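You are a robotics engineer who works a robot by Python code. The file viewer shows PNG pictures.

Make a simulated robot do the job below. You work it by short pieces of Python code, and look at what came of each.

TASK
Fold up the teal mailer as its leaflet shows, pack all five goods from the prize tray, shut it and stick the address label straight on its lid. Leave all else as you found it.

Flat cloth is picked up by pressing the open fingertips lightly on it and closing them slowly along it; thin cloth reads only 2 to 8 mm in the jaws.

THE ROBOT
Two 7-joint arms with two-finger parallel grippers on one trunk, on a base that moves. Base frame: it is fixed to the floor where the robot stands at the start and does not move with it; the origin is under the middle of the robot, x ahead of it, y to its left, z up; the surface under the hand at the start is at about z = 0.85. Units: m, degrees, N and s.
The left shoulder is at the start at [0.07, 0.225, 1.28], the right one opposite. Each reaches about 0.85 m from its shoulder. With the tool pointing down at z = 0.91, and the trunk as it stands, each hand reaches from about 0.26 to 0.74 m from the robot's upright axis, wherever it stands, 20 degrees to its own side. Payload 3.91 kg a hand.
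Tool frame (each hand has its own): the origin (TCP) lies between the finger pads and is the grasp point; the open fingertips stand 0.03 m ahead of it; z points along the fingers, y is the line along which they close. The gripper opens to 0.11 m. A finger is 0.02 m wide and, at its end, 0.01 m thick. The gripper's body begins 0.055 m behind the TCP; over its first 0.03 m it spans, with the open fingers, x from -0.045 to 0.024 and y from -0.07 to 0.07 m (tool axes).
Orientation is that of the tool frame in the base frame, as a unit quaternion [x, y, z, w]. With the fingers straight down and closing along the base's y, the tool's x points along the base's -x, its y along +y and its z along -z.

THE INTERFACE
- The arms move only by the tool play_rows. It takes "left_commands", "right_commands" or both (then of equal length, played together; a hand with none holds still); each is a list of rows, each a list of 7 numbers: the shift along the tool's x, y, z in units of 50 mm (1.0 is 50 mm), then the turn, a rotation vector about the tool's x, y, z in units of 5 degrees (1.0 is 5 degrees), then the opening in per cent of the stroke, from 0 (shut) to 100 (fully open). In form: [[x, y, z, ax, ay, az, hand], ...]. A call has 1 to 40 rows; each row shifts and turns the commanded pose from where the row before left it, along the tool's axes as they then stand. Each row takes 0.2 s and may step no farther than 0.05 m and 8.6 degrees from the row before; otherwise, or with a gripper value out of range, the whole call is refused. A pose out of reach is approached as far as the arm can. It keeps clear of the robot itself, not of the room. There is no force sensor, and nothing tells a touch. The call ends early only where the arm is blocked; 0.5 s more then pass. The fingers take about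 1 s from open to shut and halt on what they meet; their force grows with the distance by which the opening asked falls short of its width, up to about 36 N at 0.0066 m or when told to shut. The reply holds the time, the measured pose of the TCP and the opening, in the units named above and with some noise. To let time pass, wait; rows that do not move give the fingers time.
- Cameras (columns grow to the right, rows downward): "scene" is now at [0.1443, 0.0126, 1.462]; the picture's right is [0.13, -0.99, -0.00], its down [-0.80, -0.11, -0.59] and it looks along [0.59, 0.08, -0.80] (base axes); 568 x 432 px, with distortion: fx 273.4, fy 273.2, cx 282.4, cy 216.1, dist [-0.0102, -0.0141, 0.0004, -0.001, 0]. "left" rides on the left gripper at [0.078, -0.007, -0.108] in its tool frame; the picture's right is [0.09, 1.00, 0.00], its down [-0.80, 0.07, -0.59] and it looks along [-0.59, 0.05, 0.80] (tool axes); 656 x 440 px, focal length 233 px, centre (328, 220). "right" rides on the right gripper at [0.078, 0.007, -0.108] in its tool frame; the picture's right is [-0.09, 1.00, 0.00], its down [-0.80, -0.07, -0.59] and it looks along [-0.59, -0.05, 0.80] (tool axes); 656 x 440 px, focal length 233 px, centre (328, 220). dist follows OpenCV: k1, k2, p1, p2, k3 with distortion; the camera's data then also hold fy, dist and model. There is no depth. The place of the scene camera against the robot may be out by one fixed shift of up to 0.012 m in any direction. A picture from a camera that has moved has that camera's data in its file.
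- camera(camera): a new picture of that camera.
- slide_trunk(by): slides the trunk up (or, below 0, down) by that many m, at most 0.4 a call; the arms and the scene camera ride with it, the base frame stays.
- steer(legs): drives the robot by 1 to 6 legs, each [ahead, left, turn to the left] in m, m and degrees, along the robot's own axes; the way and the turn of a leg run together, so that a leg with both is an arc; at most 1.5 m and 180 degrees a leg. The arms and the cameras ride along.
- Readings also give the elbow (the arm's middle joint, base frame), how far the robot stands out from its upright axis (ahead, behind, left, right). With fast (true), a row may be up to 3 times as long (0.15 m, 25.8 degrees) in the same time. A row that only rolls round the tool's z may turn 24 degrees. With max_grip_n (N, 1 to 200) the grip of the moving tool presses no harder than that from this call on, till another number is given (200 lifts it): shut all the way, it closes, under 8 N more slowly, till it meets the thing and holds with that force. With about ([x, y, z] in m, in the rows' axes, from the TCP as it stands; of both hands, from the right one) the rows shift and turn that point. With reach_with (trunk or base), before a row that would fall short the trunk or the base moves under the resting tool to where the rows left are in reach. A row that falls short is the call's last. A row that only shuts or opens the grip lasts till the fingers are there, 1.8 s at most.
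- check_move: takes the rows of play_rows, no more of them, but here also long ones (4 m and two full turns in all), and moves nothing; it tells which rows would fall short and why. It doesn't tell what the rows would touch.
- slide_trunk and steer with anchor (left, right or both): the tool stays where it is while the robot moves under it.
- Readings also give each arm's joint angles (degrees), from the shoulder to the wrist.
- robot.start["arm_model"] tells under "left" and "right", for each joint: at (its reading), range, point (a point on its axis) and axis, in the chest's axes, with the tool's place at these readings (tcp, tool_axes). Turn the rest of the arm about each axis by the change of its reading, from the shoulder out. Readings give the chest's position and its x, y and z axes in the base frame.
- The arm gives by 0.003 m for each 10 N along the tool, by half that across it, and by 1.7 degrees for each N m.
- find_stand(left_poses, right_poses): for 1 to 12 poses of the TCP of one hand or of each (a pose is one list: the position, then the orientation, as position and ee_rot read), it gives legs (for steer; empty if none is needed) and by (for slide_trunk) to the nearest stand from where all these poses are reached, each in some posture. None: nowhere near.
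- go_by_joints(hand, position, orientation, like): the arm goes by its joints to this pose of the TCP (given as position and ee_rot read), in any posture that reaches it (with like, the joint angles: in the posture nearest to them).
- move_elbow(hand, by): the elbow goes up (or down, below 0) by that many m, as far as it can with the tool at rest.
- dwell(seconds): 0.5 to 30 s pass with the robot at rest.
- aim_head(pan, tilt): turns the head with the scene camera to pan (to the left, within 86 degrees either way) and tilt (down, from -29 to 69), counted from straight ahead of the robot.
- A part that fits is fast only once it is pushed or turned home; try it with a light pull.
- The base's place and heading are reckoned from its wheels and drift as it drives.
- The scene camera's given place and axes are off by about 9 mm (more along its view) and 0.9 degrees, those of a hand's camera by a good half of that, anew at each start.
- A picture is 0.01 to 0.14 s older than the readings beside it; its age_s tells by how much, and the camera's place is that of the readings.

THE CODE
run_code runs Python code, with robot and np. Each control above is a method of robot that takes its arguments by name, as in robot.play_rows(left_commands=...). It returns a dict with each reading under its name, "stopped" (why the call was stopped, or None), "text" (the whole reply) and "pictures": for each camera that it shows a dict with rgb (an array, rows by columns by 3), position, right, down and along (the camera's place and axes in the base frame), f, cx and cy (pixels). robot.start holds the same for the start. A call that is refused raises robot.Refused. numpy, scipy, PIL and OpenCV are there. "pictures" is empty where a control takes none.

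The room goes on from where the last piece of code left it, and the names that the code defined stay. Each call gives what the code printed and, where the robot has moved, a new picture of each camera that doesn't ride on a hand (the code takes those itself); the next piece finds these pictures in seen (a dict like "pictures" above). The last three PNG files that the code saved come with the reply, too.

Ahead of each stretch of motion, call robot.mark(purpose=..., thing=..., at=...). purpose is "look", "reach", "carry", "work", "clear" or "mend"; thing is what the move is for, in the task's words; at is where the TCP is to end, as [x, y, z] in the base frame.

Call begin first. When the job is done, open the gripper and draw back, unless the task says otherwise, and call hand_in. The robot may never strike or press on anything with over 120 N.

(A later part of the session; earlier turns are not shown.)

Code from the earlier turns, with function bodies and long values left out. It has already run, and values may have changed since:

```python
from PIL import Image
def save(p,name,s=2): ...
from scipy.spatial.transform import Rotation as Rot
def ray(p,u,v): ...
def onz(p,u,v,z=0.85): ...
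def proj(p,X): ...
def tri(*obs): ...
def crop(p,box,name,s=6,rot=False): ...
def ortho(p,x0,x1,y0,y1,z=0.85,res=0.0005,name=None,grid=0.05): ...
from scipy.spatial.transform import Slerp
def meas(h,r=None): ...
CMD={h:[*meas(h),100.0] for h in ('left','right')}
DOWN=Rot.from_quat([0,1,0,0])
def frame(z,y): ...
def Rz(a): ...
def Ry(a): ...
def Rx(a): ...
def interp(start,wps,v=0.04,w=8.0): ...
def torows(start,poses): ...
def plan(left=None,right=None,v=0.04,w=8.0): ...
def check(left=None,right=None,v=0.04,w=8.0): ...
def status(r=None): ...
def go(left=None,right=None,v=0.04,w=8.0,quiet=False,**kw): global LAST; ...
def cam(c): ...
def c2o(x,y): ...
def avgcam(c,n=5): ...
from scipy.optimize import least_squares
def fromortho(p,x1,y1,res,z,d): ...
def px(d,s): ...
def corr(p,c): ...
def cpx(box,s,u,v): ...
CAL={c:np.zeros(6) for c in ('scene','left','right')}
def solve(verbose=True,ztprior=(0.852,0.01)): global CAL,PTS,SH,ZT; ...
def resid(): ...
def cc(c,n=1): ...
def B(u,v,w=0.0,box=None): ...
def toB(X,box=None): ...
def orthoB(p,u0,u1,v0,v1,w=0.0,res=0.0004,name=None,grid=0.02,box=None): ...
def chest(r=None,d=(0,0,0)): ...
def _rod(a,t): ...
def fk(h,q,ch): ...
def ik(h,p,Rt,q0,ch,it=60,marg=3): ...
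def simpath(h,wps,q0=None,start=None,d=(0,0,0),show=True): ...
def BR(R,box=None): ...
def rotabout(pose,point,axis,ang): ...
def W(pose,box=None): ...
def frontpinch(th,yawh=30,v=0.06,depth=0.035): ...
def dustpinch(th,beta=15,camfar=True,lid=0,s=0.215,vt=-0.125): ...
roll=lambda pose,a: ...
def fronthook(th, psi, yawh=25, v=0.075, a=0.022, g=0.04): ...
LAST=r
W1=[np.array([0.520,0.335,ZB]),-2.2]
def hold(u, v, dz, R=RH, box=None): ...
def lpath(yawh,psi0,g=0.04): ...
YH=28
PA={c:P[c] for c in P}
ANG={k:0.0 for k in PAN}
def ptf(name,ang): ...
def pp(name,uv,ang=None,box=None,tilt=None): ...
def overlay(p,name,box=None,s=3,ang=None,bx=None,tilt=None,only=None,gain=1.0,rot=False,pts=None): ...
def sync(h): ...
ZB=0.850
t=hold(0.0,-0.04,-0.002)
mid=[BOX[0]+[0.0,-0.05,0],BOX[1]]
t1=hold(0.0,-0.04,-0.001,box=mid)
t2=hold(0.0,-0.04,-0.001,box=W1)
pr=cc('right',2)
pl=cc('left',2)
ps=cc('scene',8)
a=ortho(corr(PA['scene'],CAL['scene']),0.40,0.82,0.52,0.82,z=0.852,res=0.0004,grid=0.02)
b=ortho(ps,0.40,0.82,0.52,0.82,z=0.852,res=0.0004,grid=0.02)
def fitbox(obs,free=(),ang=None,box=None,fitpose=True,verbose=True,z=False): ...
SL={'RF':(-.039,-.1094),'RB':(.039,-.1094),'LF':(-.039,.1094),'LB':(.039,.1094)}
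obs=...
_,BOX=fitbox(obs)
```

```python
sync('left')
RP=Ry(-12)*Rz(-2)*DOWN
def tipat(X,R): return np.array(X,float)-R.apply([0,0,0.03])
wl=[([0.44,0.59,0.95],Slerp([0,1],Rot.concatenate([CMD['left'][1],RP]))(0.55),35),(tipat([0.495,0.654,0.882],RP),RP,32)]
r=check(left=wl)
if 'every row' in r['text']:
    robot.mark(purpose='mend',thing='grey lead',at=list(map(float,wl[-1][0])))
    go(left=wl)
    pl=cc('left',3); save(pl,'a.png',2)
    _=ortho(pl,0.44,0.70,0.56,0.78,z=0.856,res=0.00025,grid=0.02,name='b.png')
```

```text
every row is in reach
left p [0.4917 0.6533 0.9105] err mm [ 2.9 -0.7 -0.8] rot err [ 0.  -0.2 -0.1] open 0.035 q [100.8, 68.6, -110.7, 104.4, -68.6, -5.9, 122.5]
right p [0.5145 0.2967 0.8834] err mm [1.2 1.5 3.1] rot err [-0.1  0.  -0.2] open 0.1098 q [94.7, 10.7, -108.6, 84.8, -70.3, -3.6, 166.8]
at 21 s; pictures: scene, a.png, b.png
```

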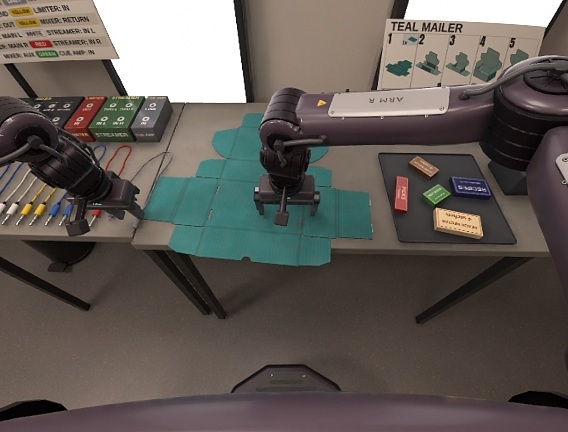

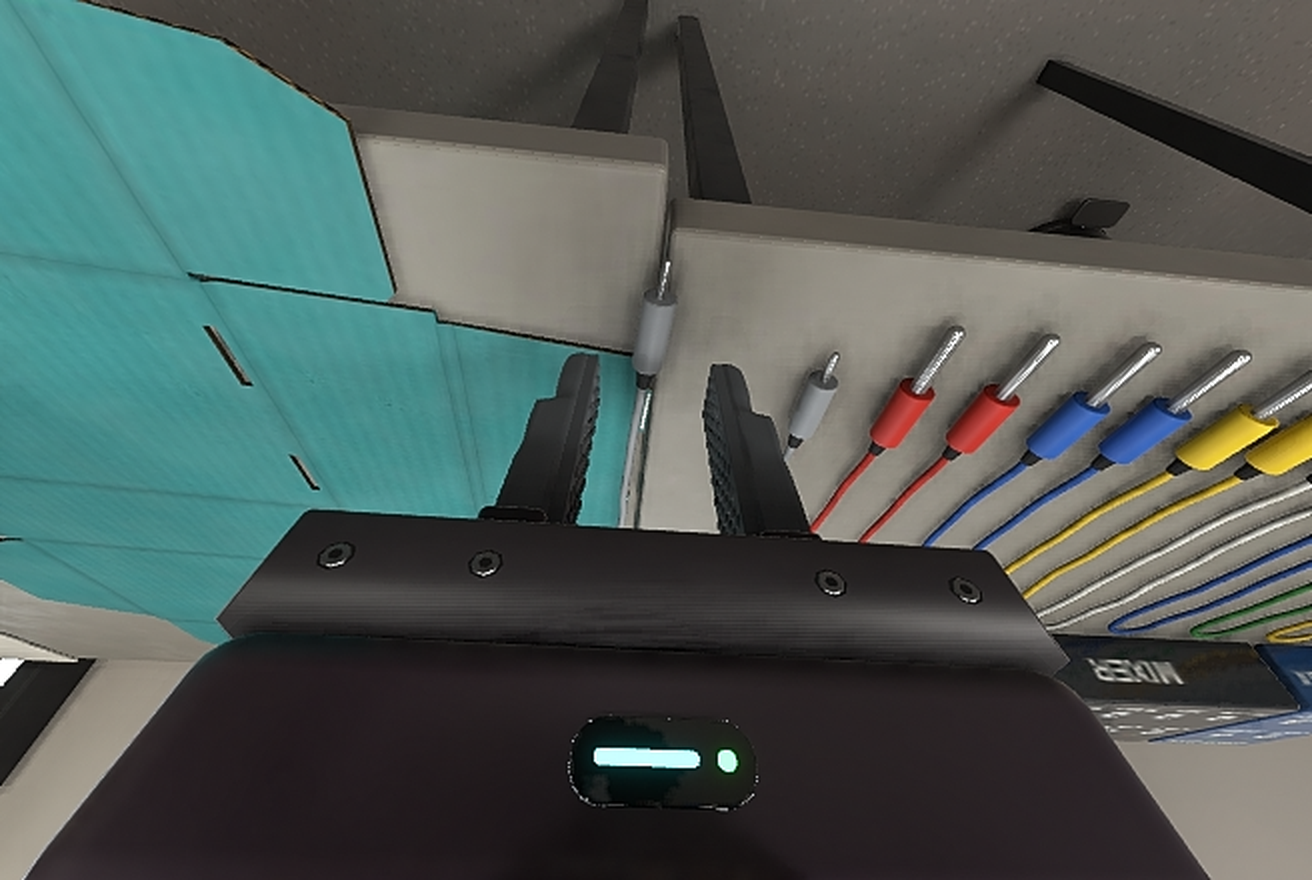

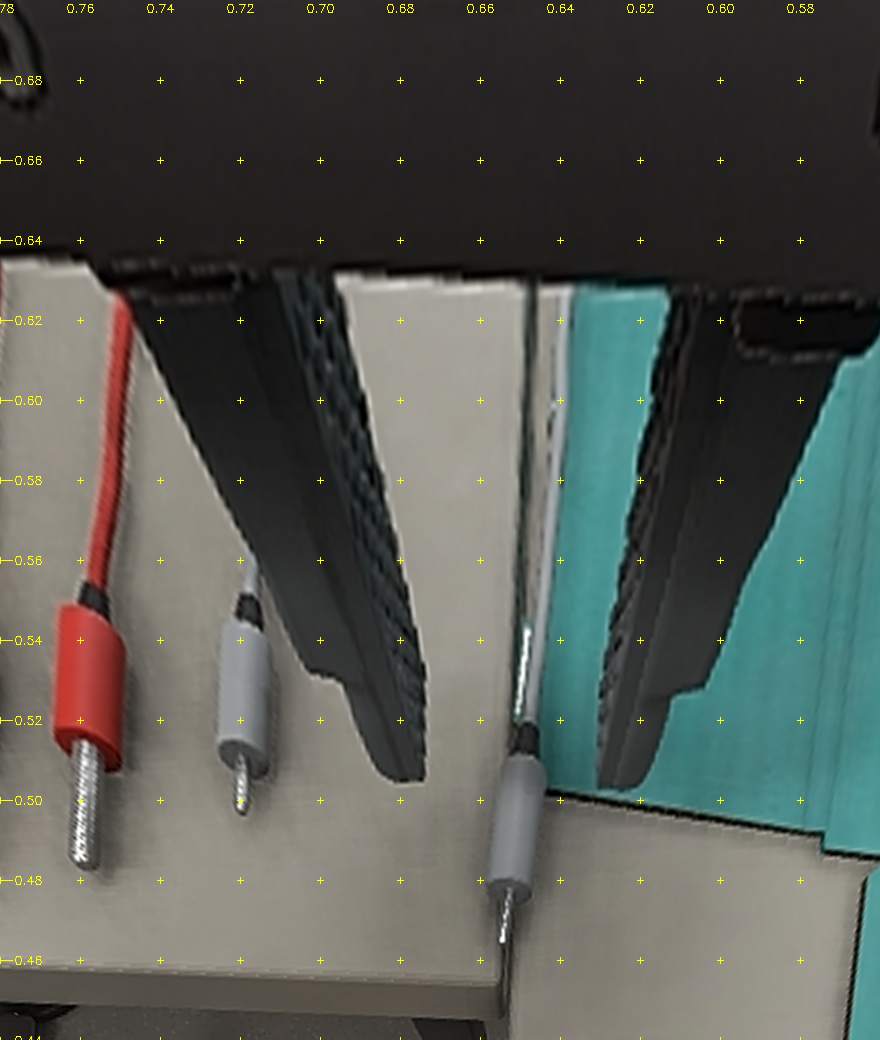

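```python
sync('left')
RP=Rz(-5)*Ry(-12)*DOWN
g0=tipat([0.491,0.651,0.854],RP)
robot.mark(purpose='mend',thing='grey lead',at=list(map(float,g0)))
go(left=[(g0,RP,26,3)],quiet=True)
go(left=[(None,None,0,1)],max_grip_n=10)
if 0.006<LAST['left_opening']<0.016:
    RP2=Rz(-2)*Ry(-12)*DOWN
    g1=tipat([0.525,0.683,0.8545],RP2)
    robot.mark(purpose='mend',thing='grey lead',at=list(map(float,g1)))
    go(left=[(g0+[0.004,0.008,0.025],RP,0,2),(g1+[-0.004,0.006,0.03],RP2,0,2),(g1,RP2,0,3)])
pl=cc('left',2); save(pl,'a.png',2)
ps=cc('scene',4); _=ortho(ps,0.40,0.82,0.52,0.82,z=0.852,res=0.0004,grid=0.02,name='b.png')
```

```text
left p [0.483  0.65   0.8824] err mm [-1.8 -1.5 -0.9] rot err [-0.2 -0.1  0.1] open 0.0107 q [97.3, 69.4, -111.7, 104.6, -64.2, -7.1, 118.8]
right p [0.5145 0.2967 0.8834] err mm [1.2 1.5 3.1] rot err [-0.1  0.  -0.2] open 0.1098 q [94.7, 10.7, -108.6, 84.8, -70.3, -3.6, 166.8]
left p [0.5174 0.6812 0.8829] err mm [-1.4 -2.  -0.9] rot err [-0.2 -0.2 -0.1] open 0.0106 q [95.5, 66.3, -109.7, 94.2, -64.2, -4.1, 115.1]
right p [0.5145 0.2966 0.8834] err mm [1.2 1.4 3.1] rot err [-0.   0.  -0.2] open 0.1098 q [94.7, 10.8, -108.6, 84.8, -70.3, -3.6, 166.8]
at 26 s; pictures: scene, a.png, b.png
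```

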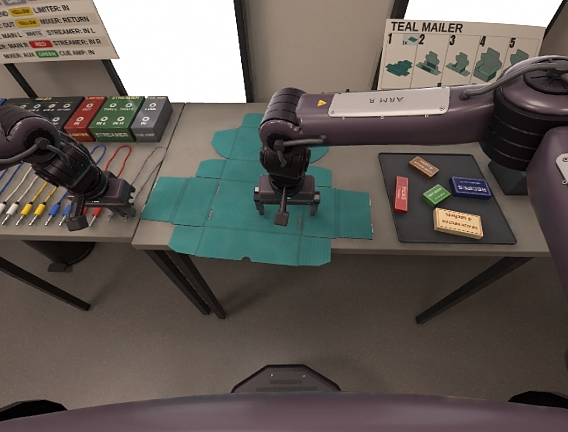

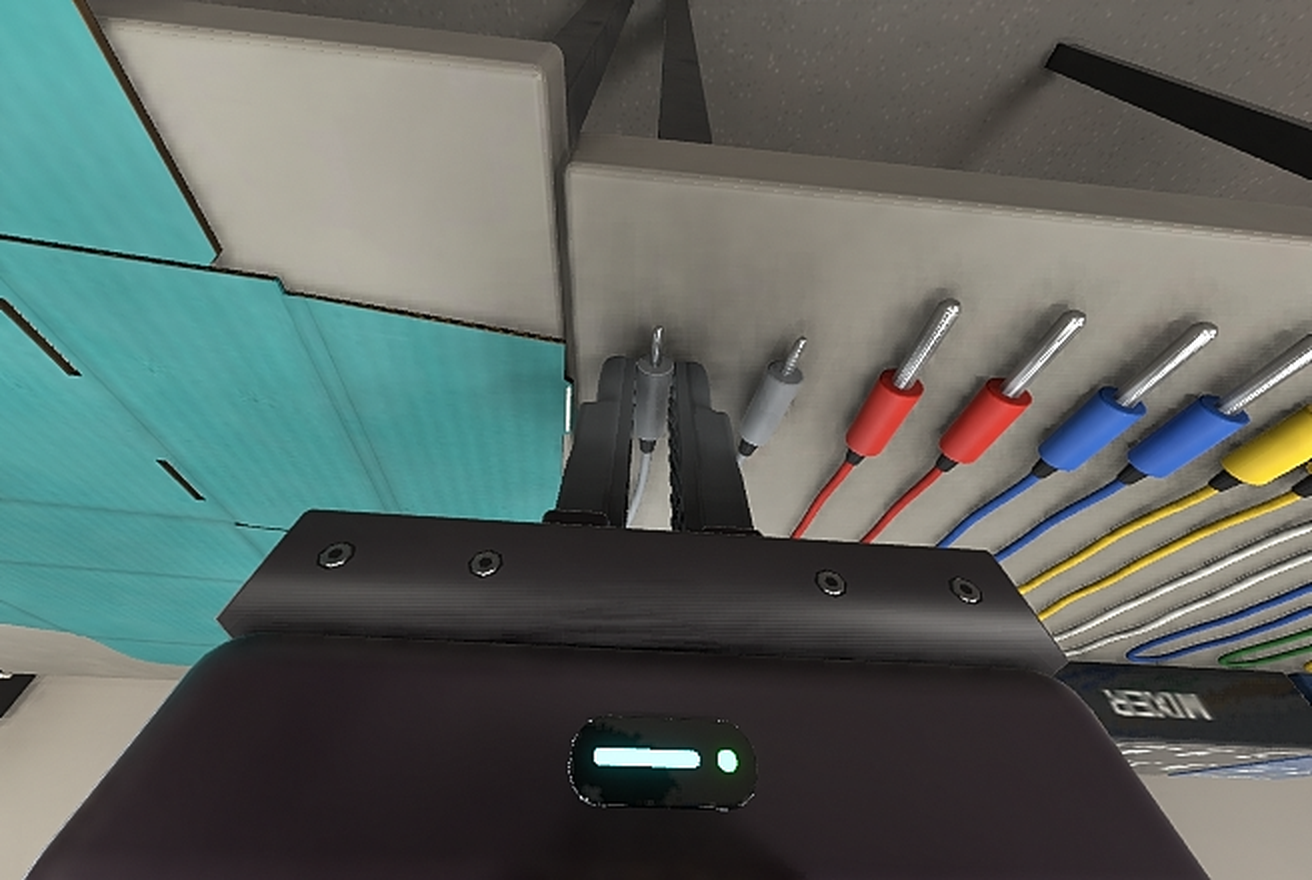

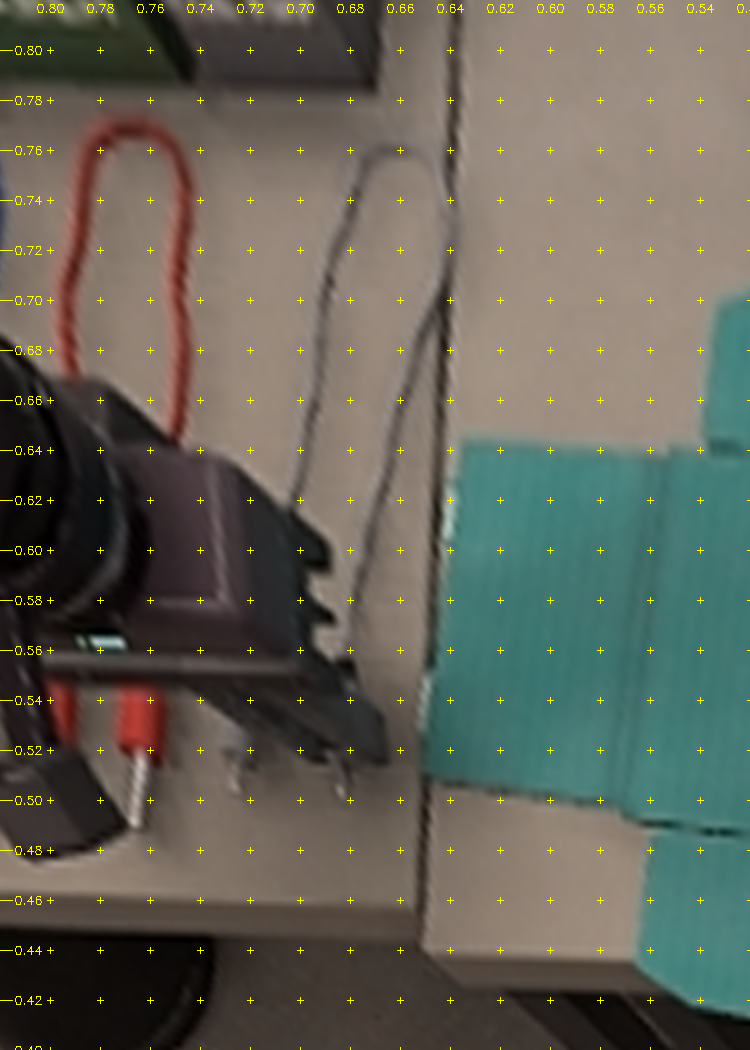

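```python
sync('left')
p0,R0=CMD['left'][:2]
robot.mark(purpose='clear',thing='grey lead',at=list(map(float,p0+[0,0,0.04])))
go(left=[(None,None,20,1)],quiet=True)
G=0.05; GP=G/0.11*100
h0=W(fronthook(0,50,YH,g=G))
pre=h0[0]+h0[1].apply([0,-0.005,-0.035]); ins=h0[0]+h0[1].apply([0,-0.005,0])
wl=[(p0+[-0.005,-0.003,0.04],R0,22,2),(pre+[0.01,0.05,0.035],Slerp([0,1],Rot.concatenate([R0,h0[1]]))(0.8),GP),(pre,h0[1],GP),(ins,h0[1],GP,2)]
fold=[(*W(fronthook(a,b,YH,g=G)),GP) for a,b in ((0,50),(15,55),(30,61),(45,69),(60,78),(75,87),(90,96),(105,106))]
r=check(left=wl+fold)
if 'every row' in r['text']:
    robot.mark(purpose='reach',thing='front wall of the mailer',at=list(map(float,ins)))
    go(left=wl[:-1],max_grip_n=200)
    pl=cc('left',2); overlay(pl,'a.png',s=2,only=['F','eFL','base'])
    ps=cc('scene',2); overlay(ps,'c.png',s=4,bx=(80,100,400,330))
```

```text
every row is in reach
left p [0.3964 0.4847 0.8913] err mm [-1.1  1.5  1.4] rot err [ 0.2 -0.   0.1] open 0.05 q [81.6, 87.4, -118.1, 133.4, -13.7, -11.6, 6.1]
right p [0.5147 0.297  0.8839] err mm [1.4 1.8 3.6] rot err [0.1 0.1 0. ] open 0.1098 q [94.7, 10.8, -108.6, 84.8, -70.2, -3.6, 166.6]
at 30 s; pictures: scene, a.png, c.png
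```

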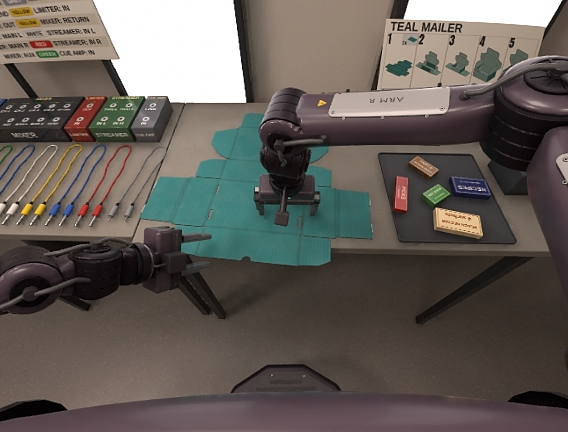

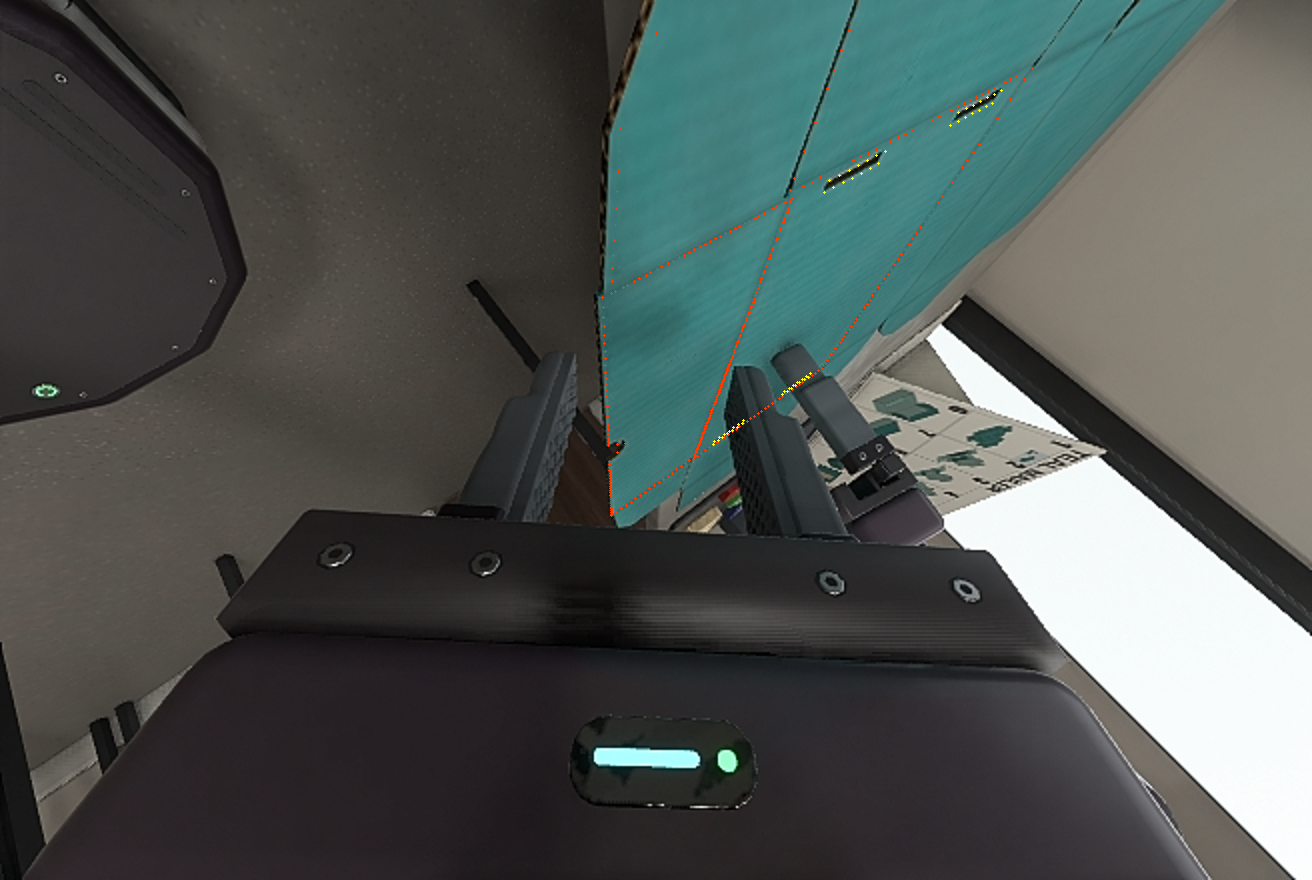

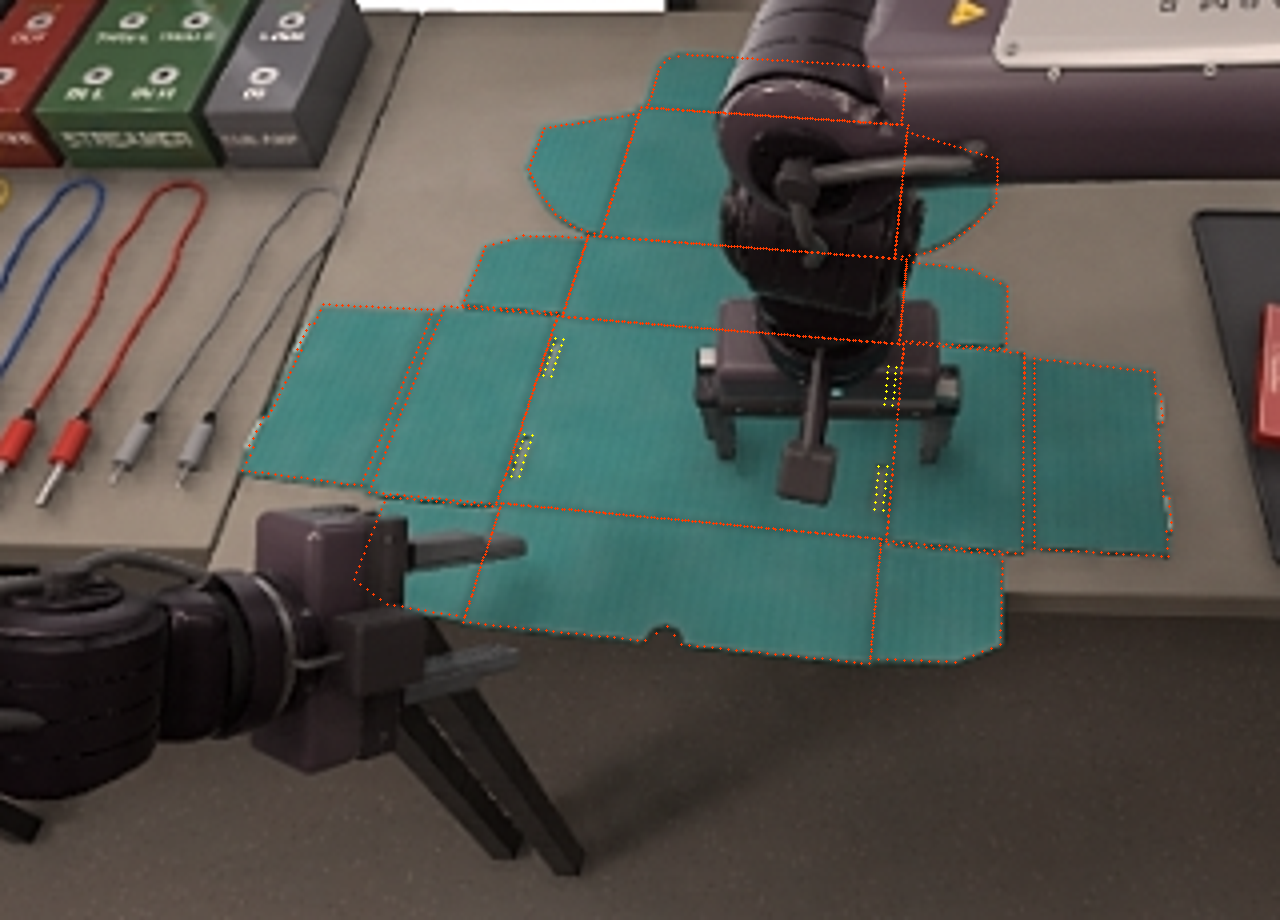

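```python
sync('left')
robot.mark(purpose='work',thing='front wall of the mailer',at=list(map(float,fold[-1][0])))
go(left=[wl[-1]]+fold)
pl1=cc('left',2); ps1=cc('scene',2)
A1=dict(ANG,F=105)
overlay(pl1,'a.png',s=2,only=['F','eFL','base','eFR'],ang=A1)
go(left=[(*W(fronthook(92,96,YH,g=G)),GP),(*W(fronthook(78,90,YH,g=G)),GP)])
pl=cc('left',2); ps=cc('scene',2); pr=cc('right',2)
A1=dict(ANG,F=85)
overlay(pl,'b.png',s=2,only=['F','eFL','base','eFR'],ang=A1); overlay(ps,'c.png',s=4,bx=(80,100,400,330),ang=A1)
```

```text
left p [0.5259 0.4494 0.9255] err mm [ 0.2 -0.9 -0.3] rot err [0.  0.4 0.1] open 0.0499 q [98.8, 31.3, -116.4, 72.1, -66.7, 45.4, 40.3]
right p [0.5151 0.2956 0.8846] err mm [1.8 0.4 4.3] rot err [-0.  0.  0.] open 0.1098 q [94.5, 10.8, -108.8, 84.9, -70.1, -4.0, 166.8]
left p [0.4913 0.4562 0.9323] err mm [ 2.7  1.1 -0.6] rot err [-0.   0.1 -0.2] open 0.0499 q [98.9, 50.0, -109.9, 98.4, -56.7, 24.5, 45.1]
right p [0.5149 0.2956 0.8846] err mm [1.6 0.4 4.3] rot err [ 0.2 -0.1  0.3] open 0.1098 q [94.5, 10.9, -108.8, 84.9, -69.9, -4.0, 166.6]
at 35 s; pictures: scene, a.png, b.png, c.png
```

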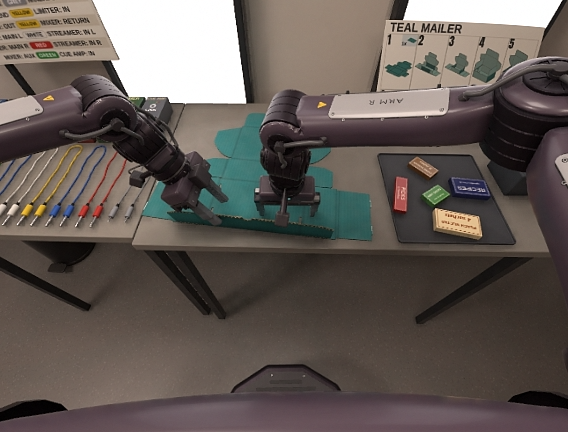

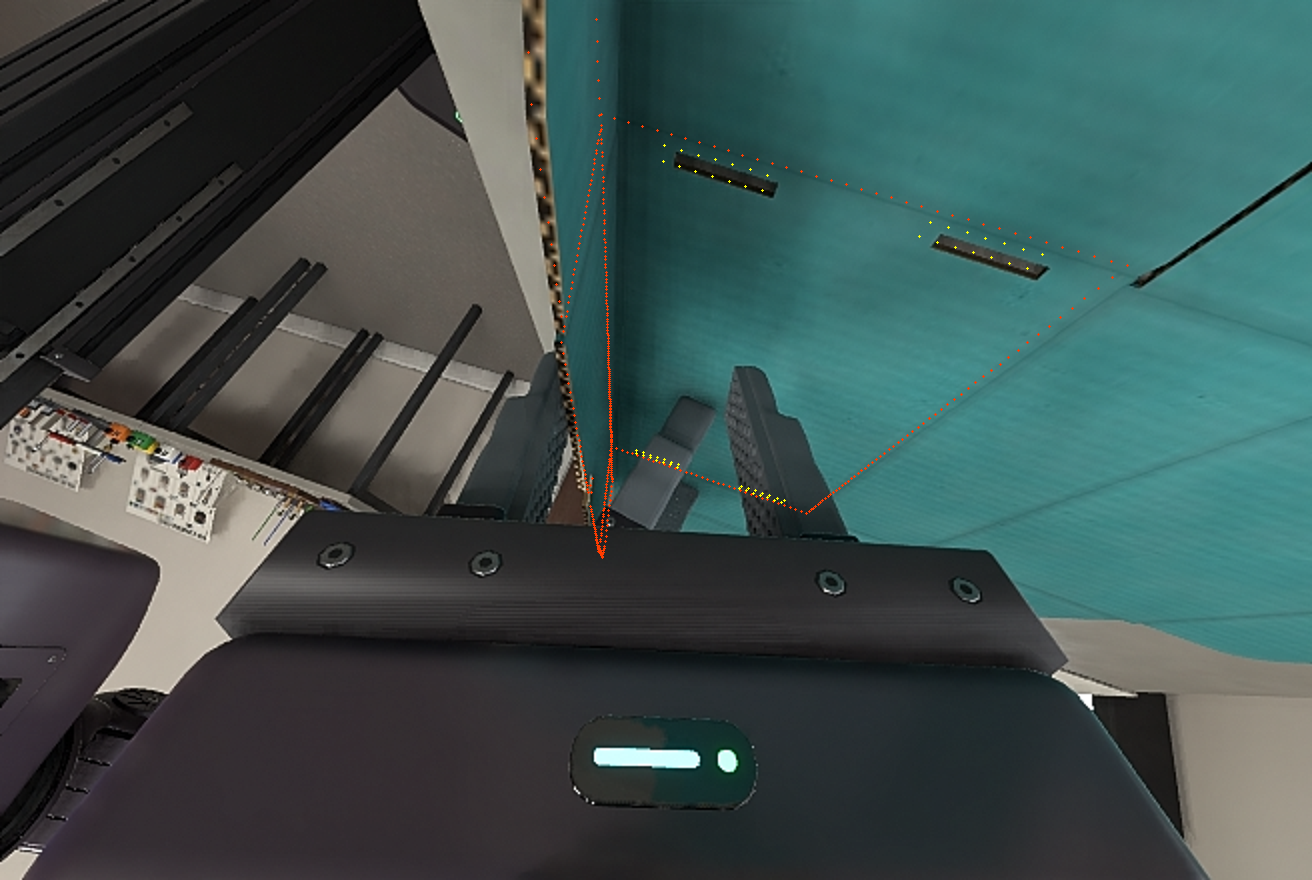

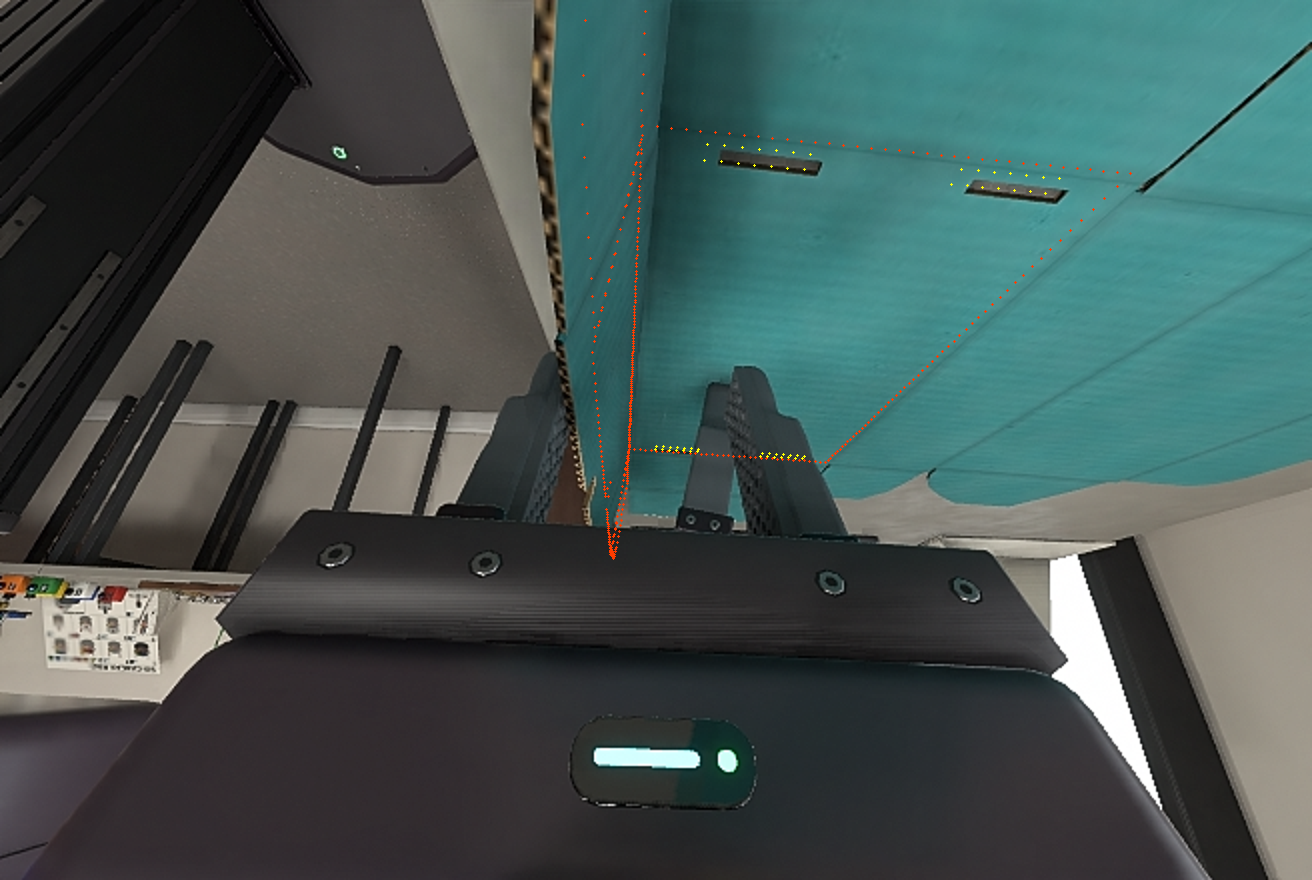

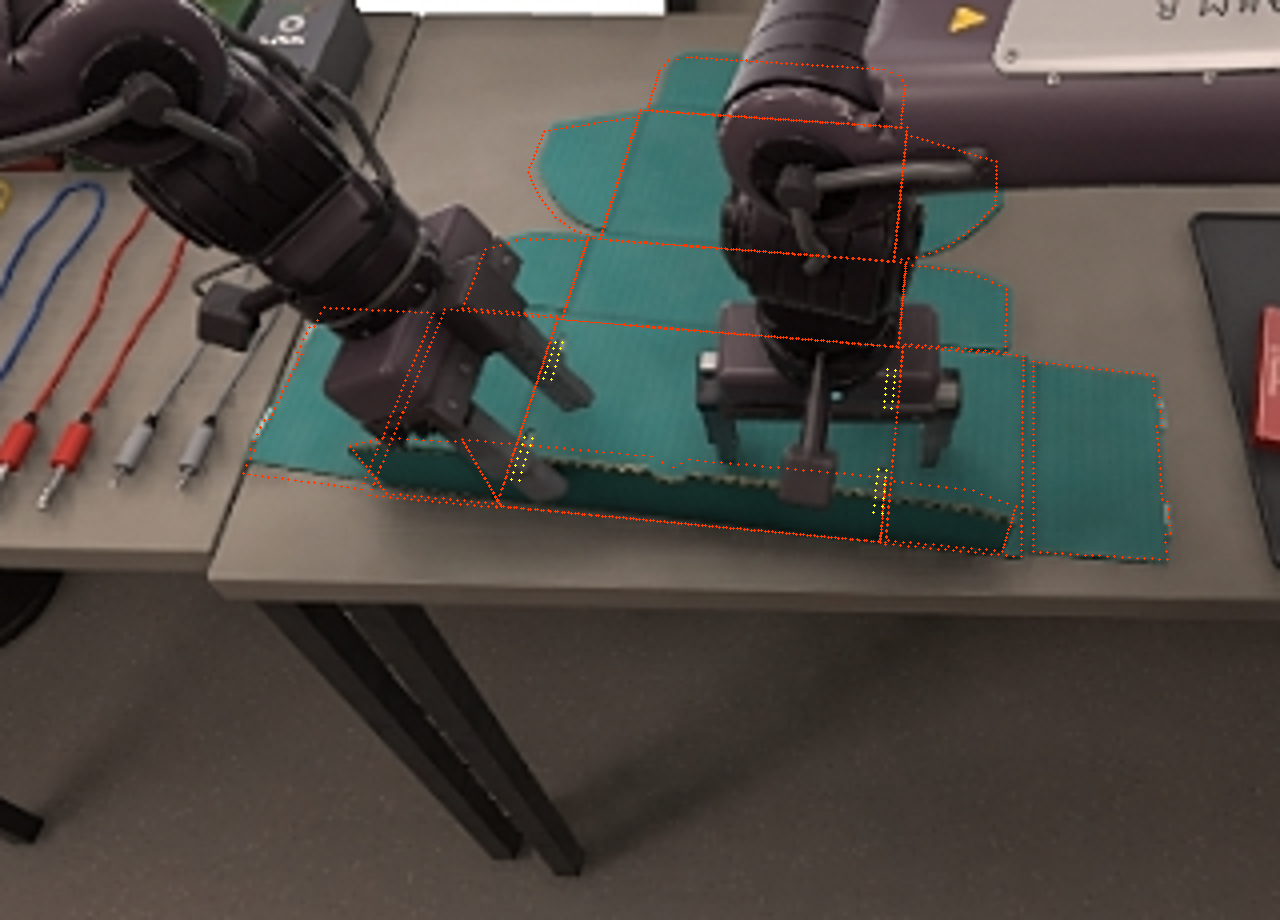

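```python
obs=[(pl,'base',SL['LF'],cpx((0,0),2,770,163)),(pl,'base',SL['LB'],cpx((0,0),2,1016,192)),(pl,'dR',(.152,-.104),cpx((0,0),2,932,470)),(ps,'iR',(-.068,-.276),cpx((80,100),4,1168,559)),(ps,'iL',(-.068,.276),cpx((80,100),4,247,465))]
_,BOX=fitbox(obs,ang=dict(ANG,F=77))
go(left=[(*W(fronthook(55,82,YH,g=G)),GP)])
pl=cc('left',2); ps=cc('scene',2)
A1=dict(ANG,F=55)
overlay(pl,'b.png',s=2,only=['F','eFL','base','eFR'],ang=A1); overlay(ps,'c.png',s=4,bx=(80,100,400,330),ang=A1)
```

```text
box [array([0.5482, 0.366 , 0.85  ]), np.float64(-8.229062158856207)] {} res [[0.8, 0.1], [-1.7, -0.6], [0.7, -2.3], [0.1, 0.7], [0.6, -0.6]]
left p [0.4659 0.458  0.922 ] err mm [ 2.   0.3 -1.2] rot err [ 0.1  0.3 -0.2] open 0.0505 q [99.2, 57.9, -112.2, 109.6, -49.9, 15.2, 43.6]
right p [0.5149 0.2956 0.8846] err mm [1.6 0.4 4.3] rot err [0.1 0.  0.1] open 0.1098 q [94.6, 10.9, -108.7, 85.0, -70.1, -3.9, 166.6]
at 36 s; pictures: scene, b.png, c.png
```

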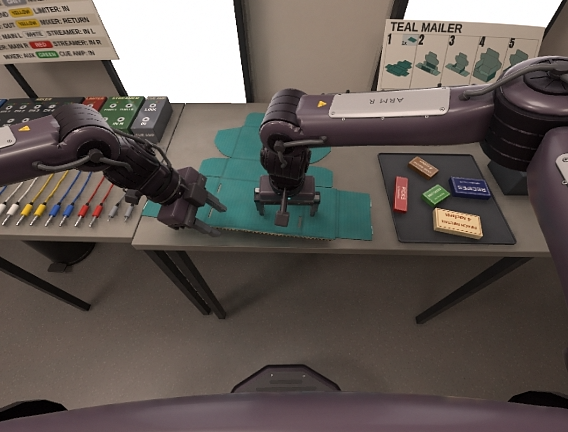

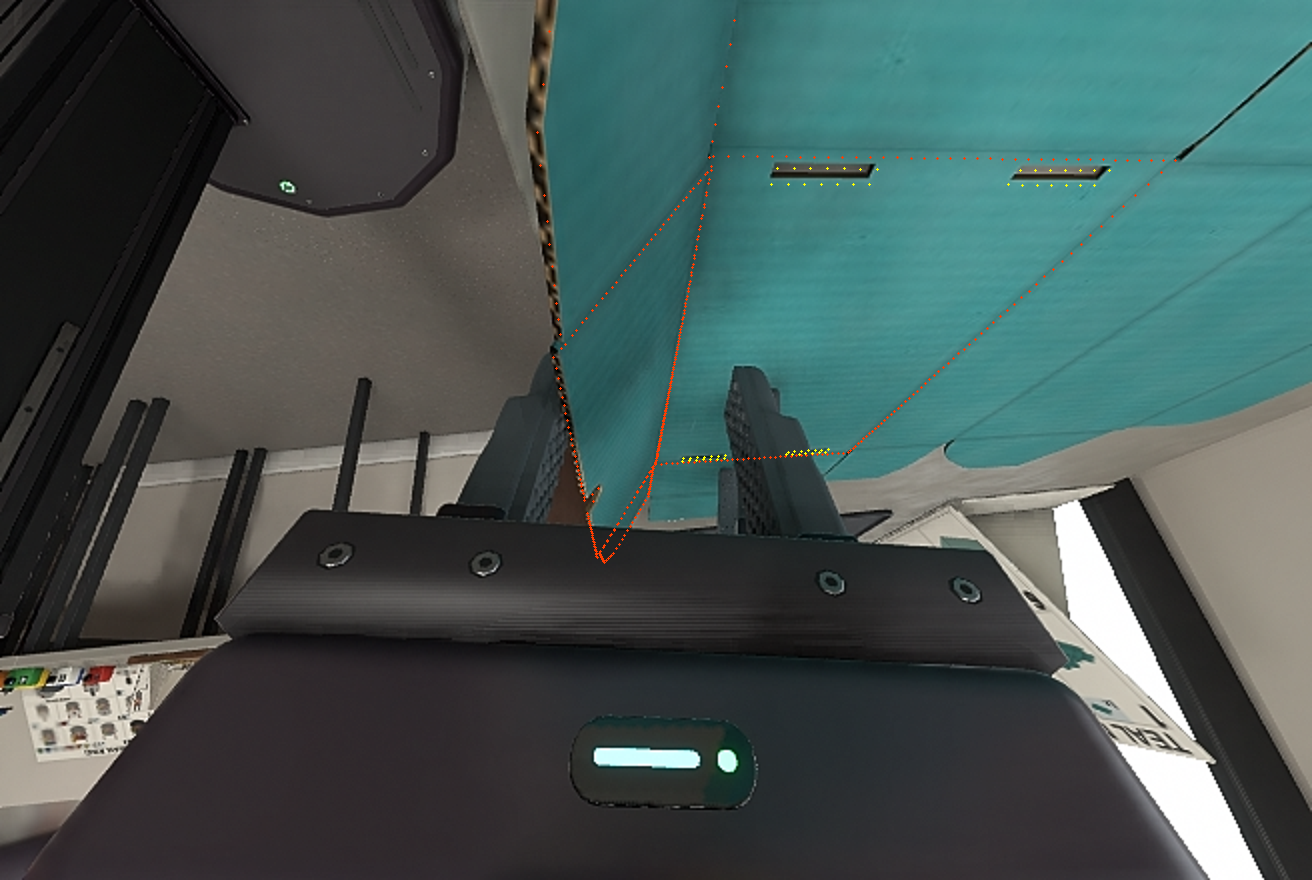

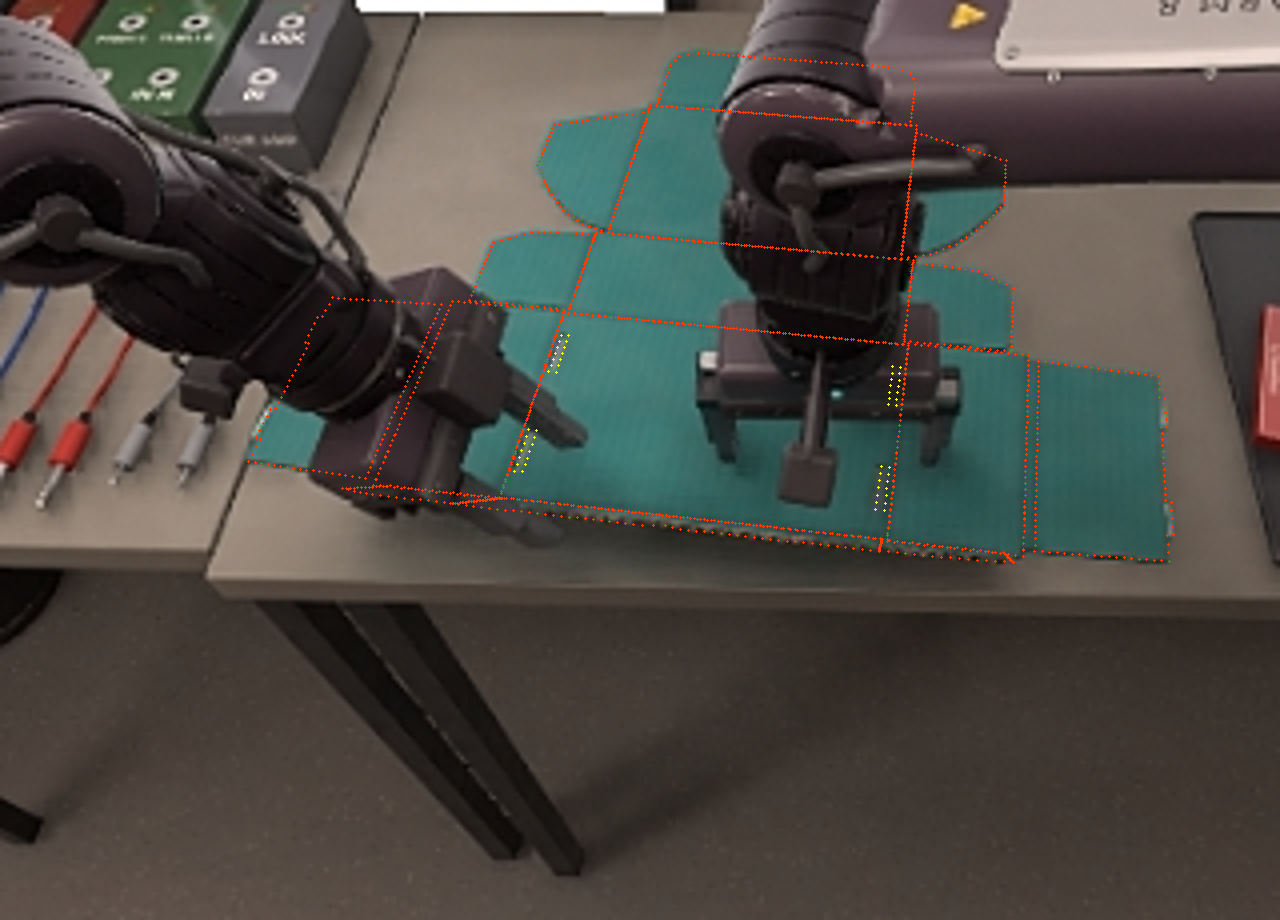

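```python
go(left=[(*W(fronthook(42,72,YH,g=G)),GP),(*W(fronthook(30,64,YH,g=G)),GP)])
pl=cc('left',2); ps=cc('scene',2)
A1=dict(ANG,F=30)
overlay(pl,'b.png',s=2,only=['F','eFL','base','eFR'],ang=A1); overlay(ps,'c.png',s=4,bx=(80,100,400,330),ang=A1)
```

```text
left p [0.4383 0.4608 0.904 ] err mm [ 0.7 -0.8 -0.6] rot err [-0.3  0.4  0.1] open 0.0501 q [93.2, 71.5, -114.8, 123.6, -34.0, -3.3, 30.3]
right p [0.5148 0.2956 0.8846] err mm [1.5 0.4 4.3] rot err [0.1 0.  0.1] open 0.1098 q [94.6, 10.9, -108.7, 84.9, -70.1, -3.8, 166.5]
at 38 s; pictures: scene, b.png, c.png
```

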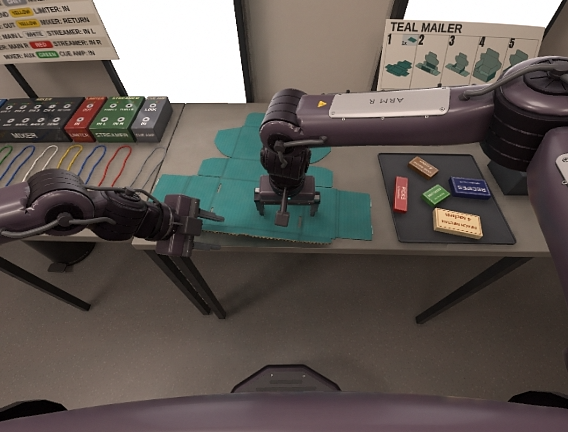

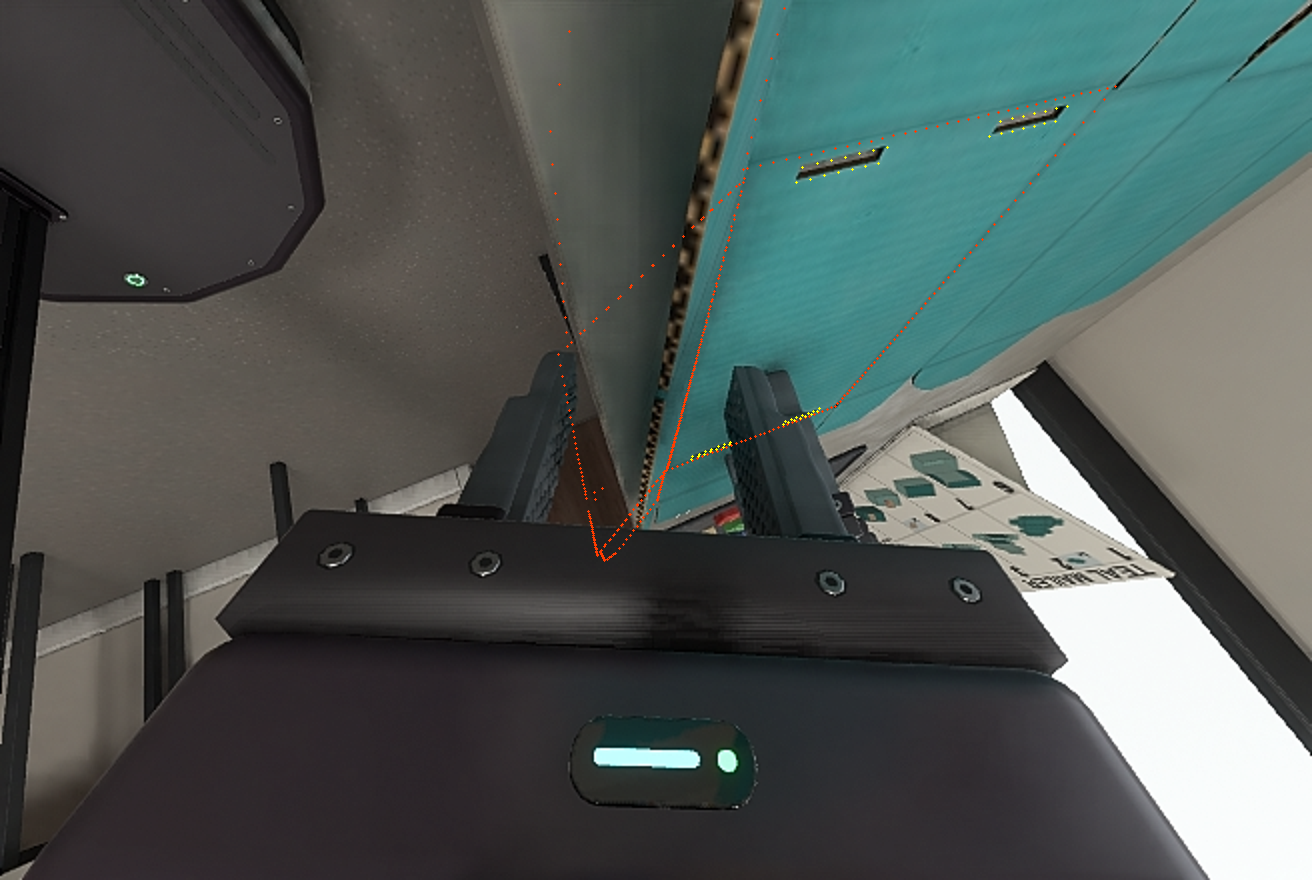

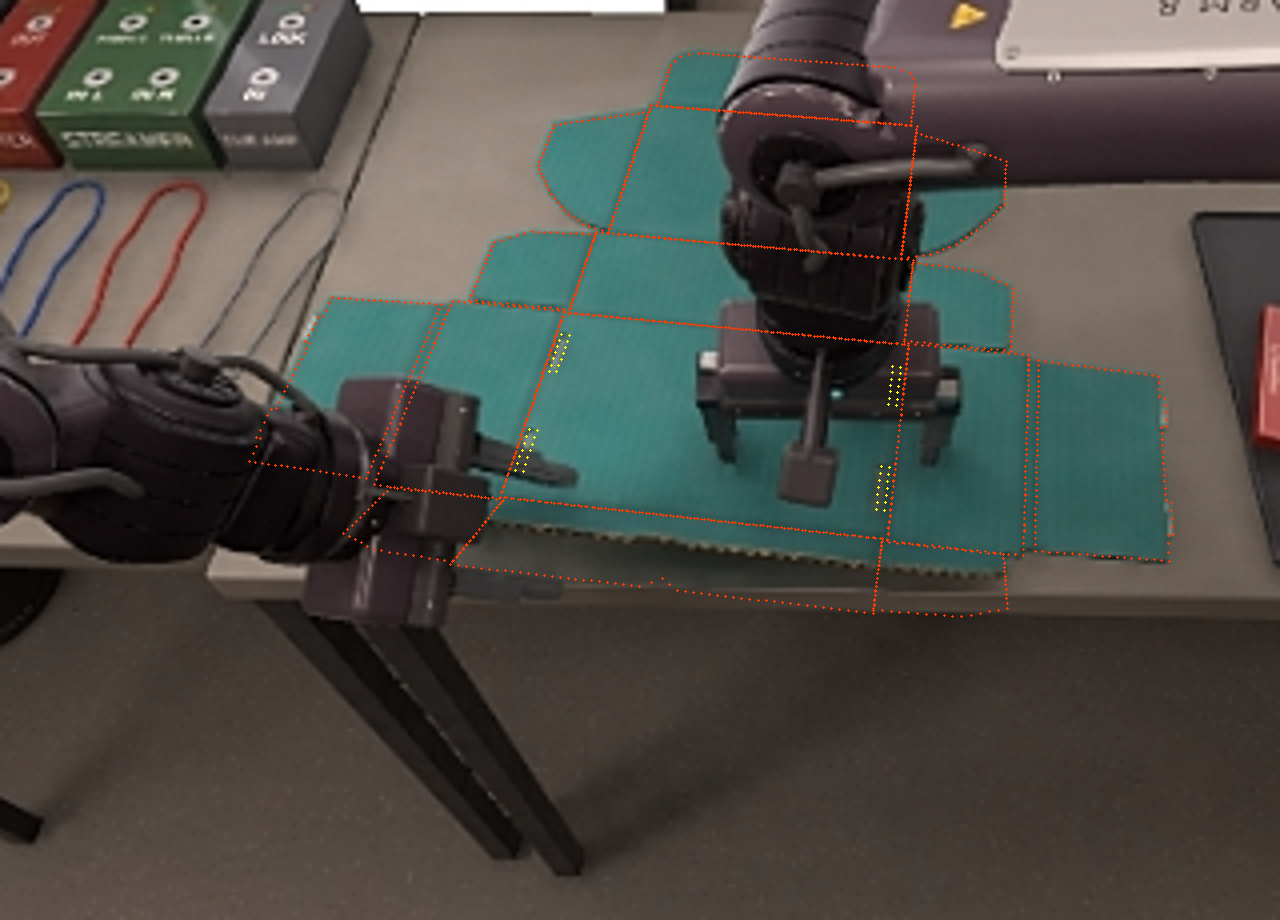

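```python
def edgefit(p,panel,a,b,pix,key,lo,hi,ang=None,box=None):
    best=[]
    for t in np.arange(lo,hi,0.25):
        A=dict(ang or ANG); A[key]=t; q=proj(p,pp(panel,[a,b],A,box)); d=q[1]-q[0]; n=np.array([-d[1],d[0]])/np.linalg.norm(d)
        best.append((np.sqrt(np.mean([(n@(np.array(x)-q[0]))**2 for x in pix])),t))
    return min(best)
print(edgefit(pl,'F',(-.152,.11),(-.152,-.11),[cpx((0,0),2,665,400),cpx((0,0),2,650,470)],'F',20,80))
print(edgefit(pl1,'F',(-.152,.11),(-.152,-.11),[cpx((0,0),2,567,360),cpx((0,0),2,582,450)],'F',80,120))
print(edgefit(ps,'F',(-.152,.11),(-.152,-.11),[cpx((80,100),4,560,529),cpx((80,100),4,850,560)],'F',20,80))
crop(pl,(280,0,440,270),'a.png',4)
```

```text
(np.float64(0.5296355364602237), np.float64(49.25))
(np.float64(0.6312601345573295), np.float64(102.25))
(np.float64(0.15302527431023627), np.float64(50.0))
at 38 s; pictures: a.png
```

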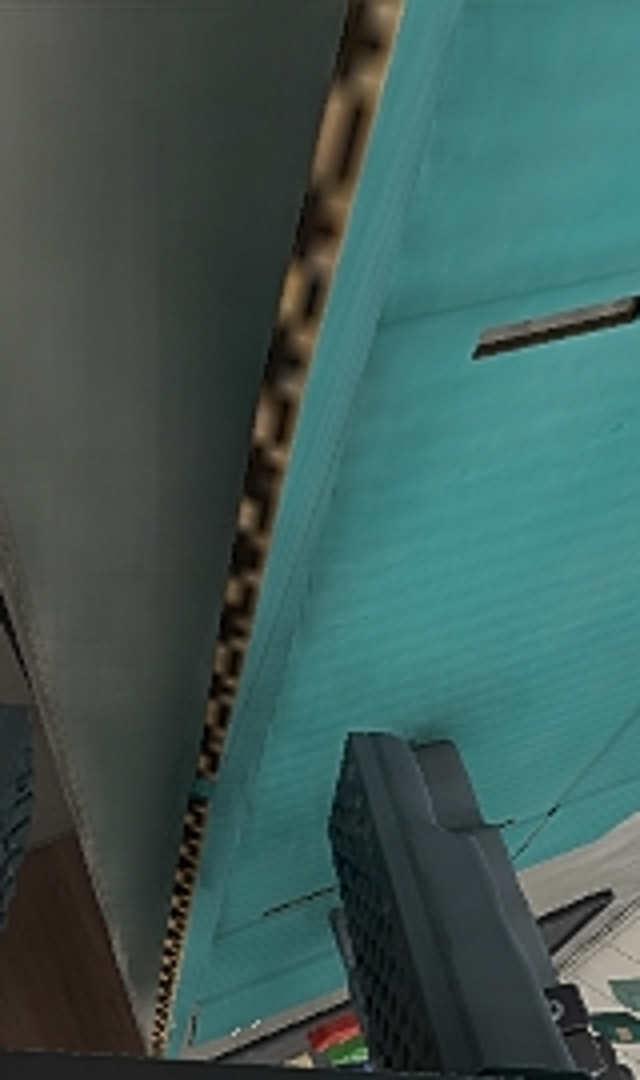

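```python
def fronttip(th,psi,yawh=28,v=0.075,s=0.054,g=0.05,t=0.003):
    z0=np.array([np.cos(np.radians(yawh)),-np.sin(np.radians(yawh)),0]); R=Ry(psi)*frame(z0,[0,0,1])
    c=np.array([-0.074,v-0.019,0])+Ry(th).apply([-s,0,-t])
    return (c-R.apply([-0.01,-g/2,0.03]),R)
print(W(fronttip(100,100))[0],W(fronthook(100,100,YH,g=G))[0])
sync('left')
cur=CMD['right'][0]
tg=hold(0.04,-0.045,-0.0015)
wr=[(cur+[0.01,0.005,0.014],None,100,1),(tg[0]+[0,0,0.012],tg[1],100,2),(*tg,100,2)]
wl=[(*W(fronthook(30,64,YH,g=G)),GP,5)]+[(*W(fronthook(a,b,YH,g=G)),GP) for a,b in ((45,72),(60,80),(75,88),(90,96))]+[(*W(fronttip(a,100)),GP) for a in (105,120)]
r=check(left=wl+[(*W(fronttip(a,100)),GP) for a in (135,150)],right=wr)
if 'every row' in r['text']:
    robot.mark(purpose='work',thing='front wall of the mailer',at=list(map(float,wl[-1][0])))
    go(right=wr,quiet=False)
    go(left=wl[1:])
    pl=cc('left',2); ps=cc('scene',2)
    A1=dict(ANG,F=120)
    overlay(pl,'b.png',s=2,only=['F','eFL','base','eFR'],ang=A1); overlay(ps,'c.png',s=4,bx=(80,100,400,330),ang=A1)
```

```text
[0.5208 0.4497 0.9208] [0.5233 0.4492 0.9298]
every row is in reach
left p [0.4386 0.4623 0.9046] err mm [0.3 1.5 0.6] rot err [ 0.  -0.2  0.1] open 0.0501 q [92.9, 71.3, -115.0, 123.4, -33.6, -3.5, 30.2]
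right p [0.5767 0.3186 0.8843] err mm [0.5 2.1 4.5] rot err [ 0.  -0.  -0.1] open 0.1098 q [92.7, 0.1, -110.1, 61.8, -70.1, 2.3, 161.7]
left p [0.5368 0.4469 0.9179] err mm [-1.8 -0.2  2.5] rot err [ 0.2  0.2 -0.1] open 0.0503 q [98.4, 33.0, -115.5, 74.2, -62.1, 40.6, 40.1]
right p [0.5772 0.3178 0.883 ] err mm [1.  1.3 3.2] rot err [ 0.1  0.1 -0.2] open 0.1098 q [93.1, 0.0, -109.8, 61.9, -70.5, 2.4, 162.0]
at 41 s; pictures: scene, b.png, c.png
```

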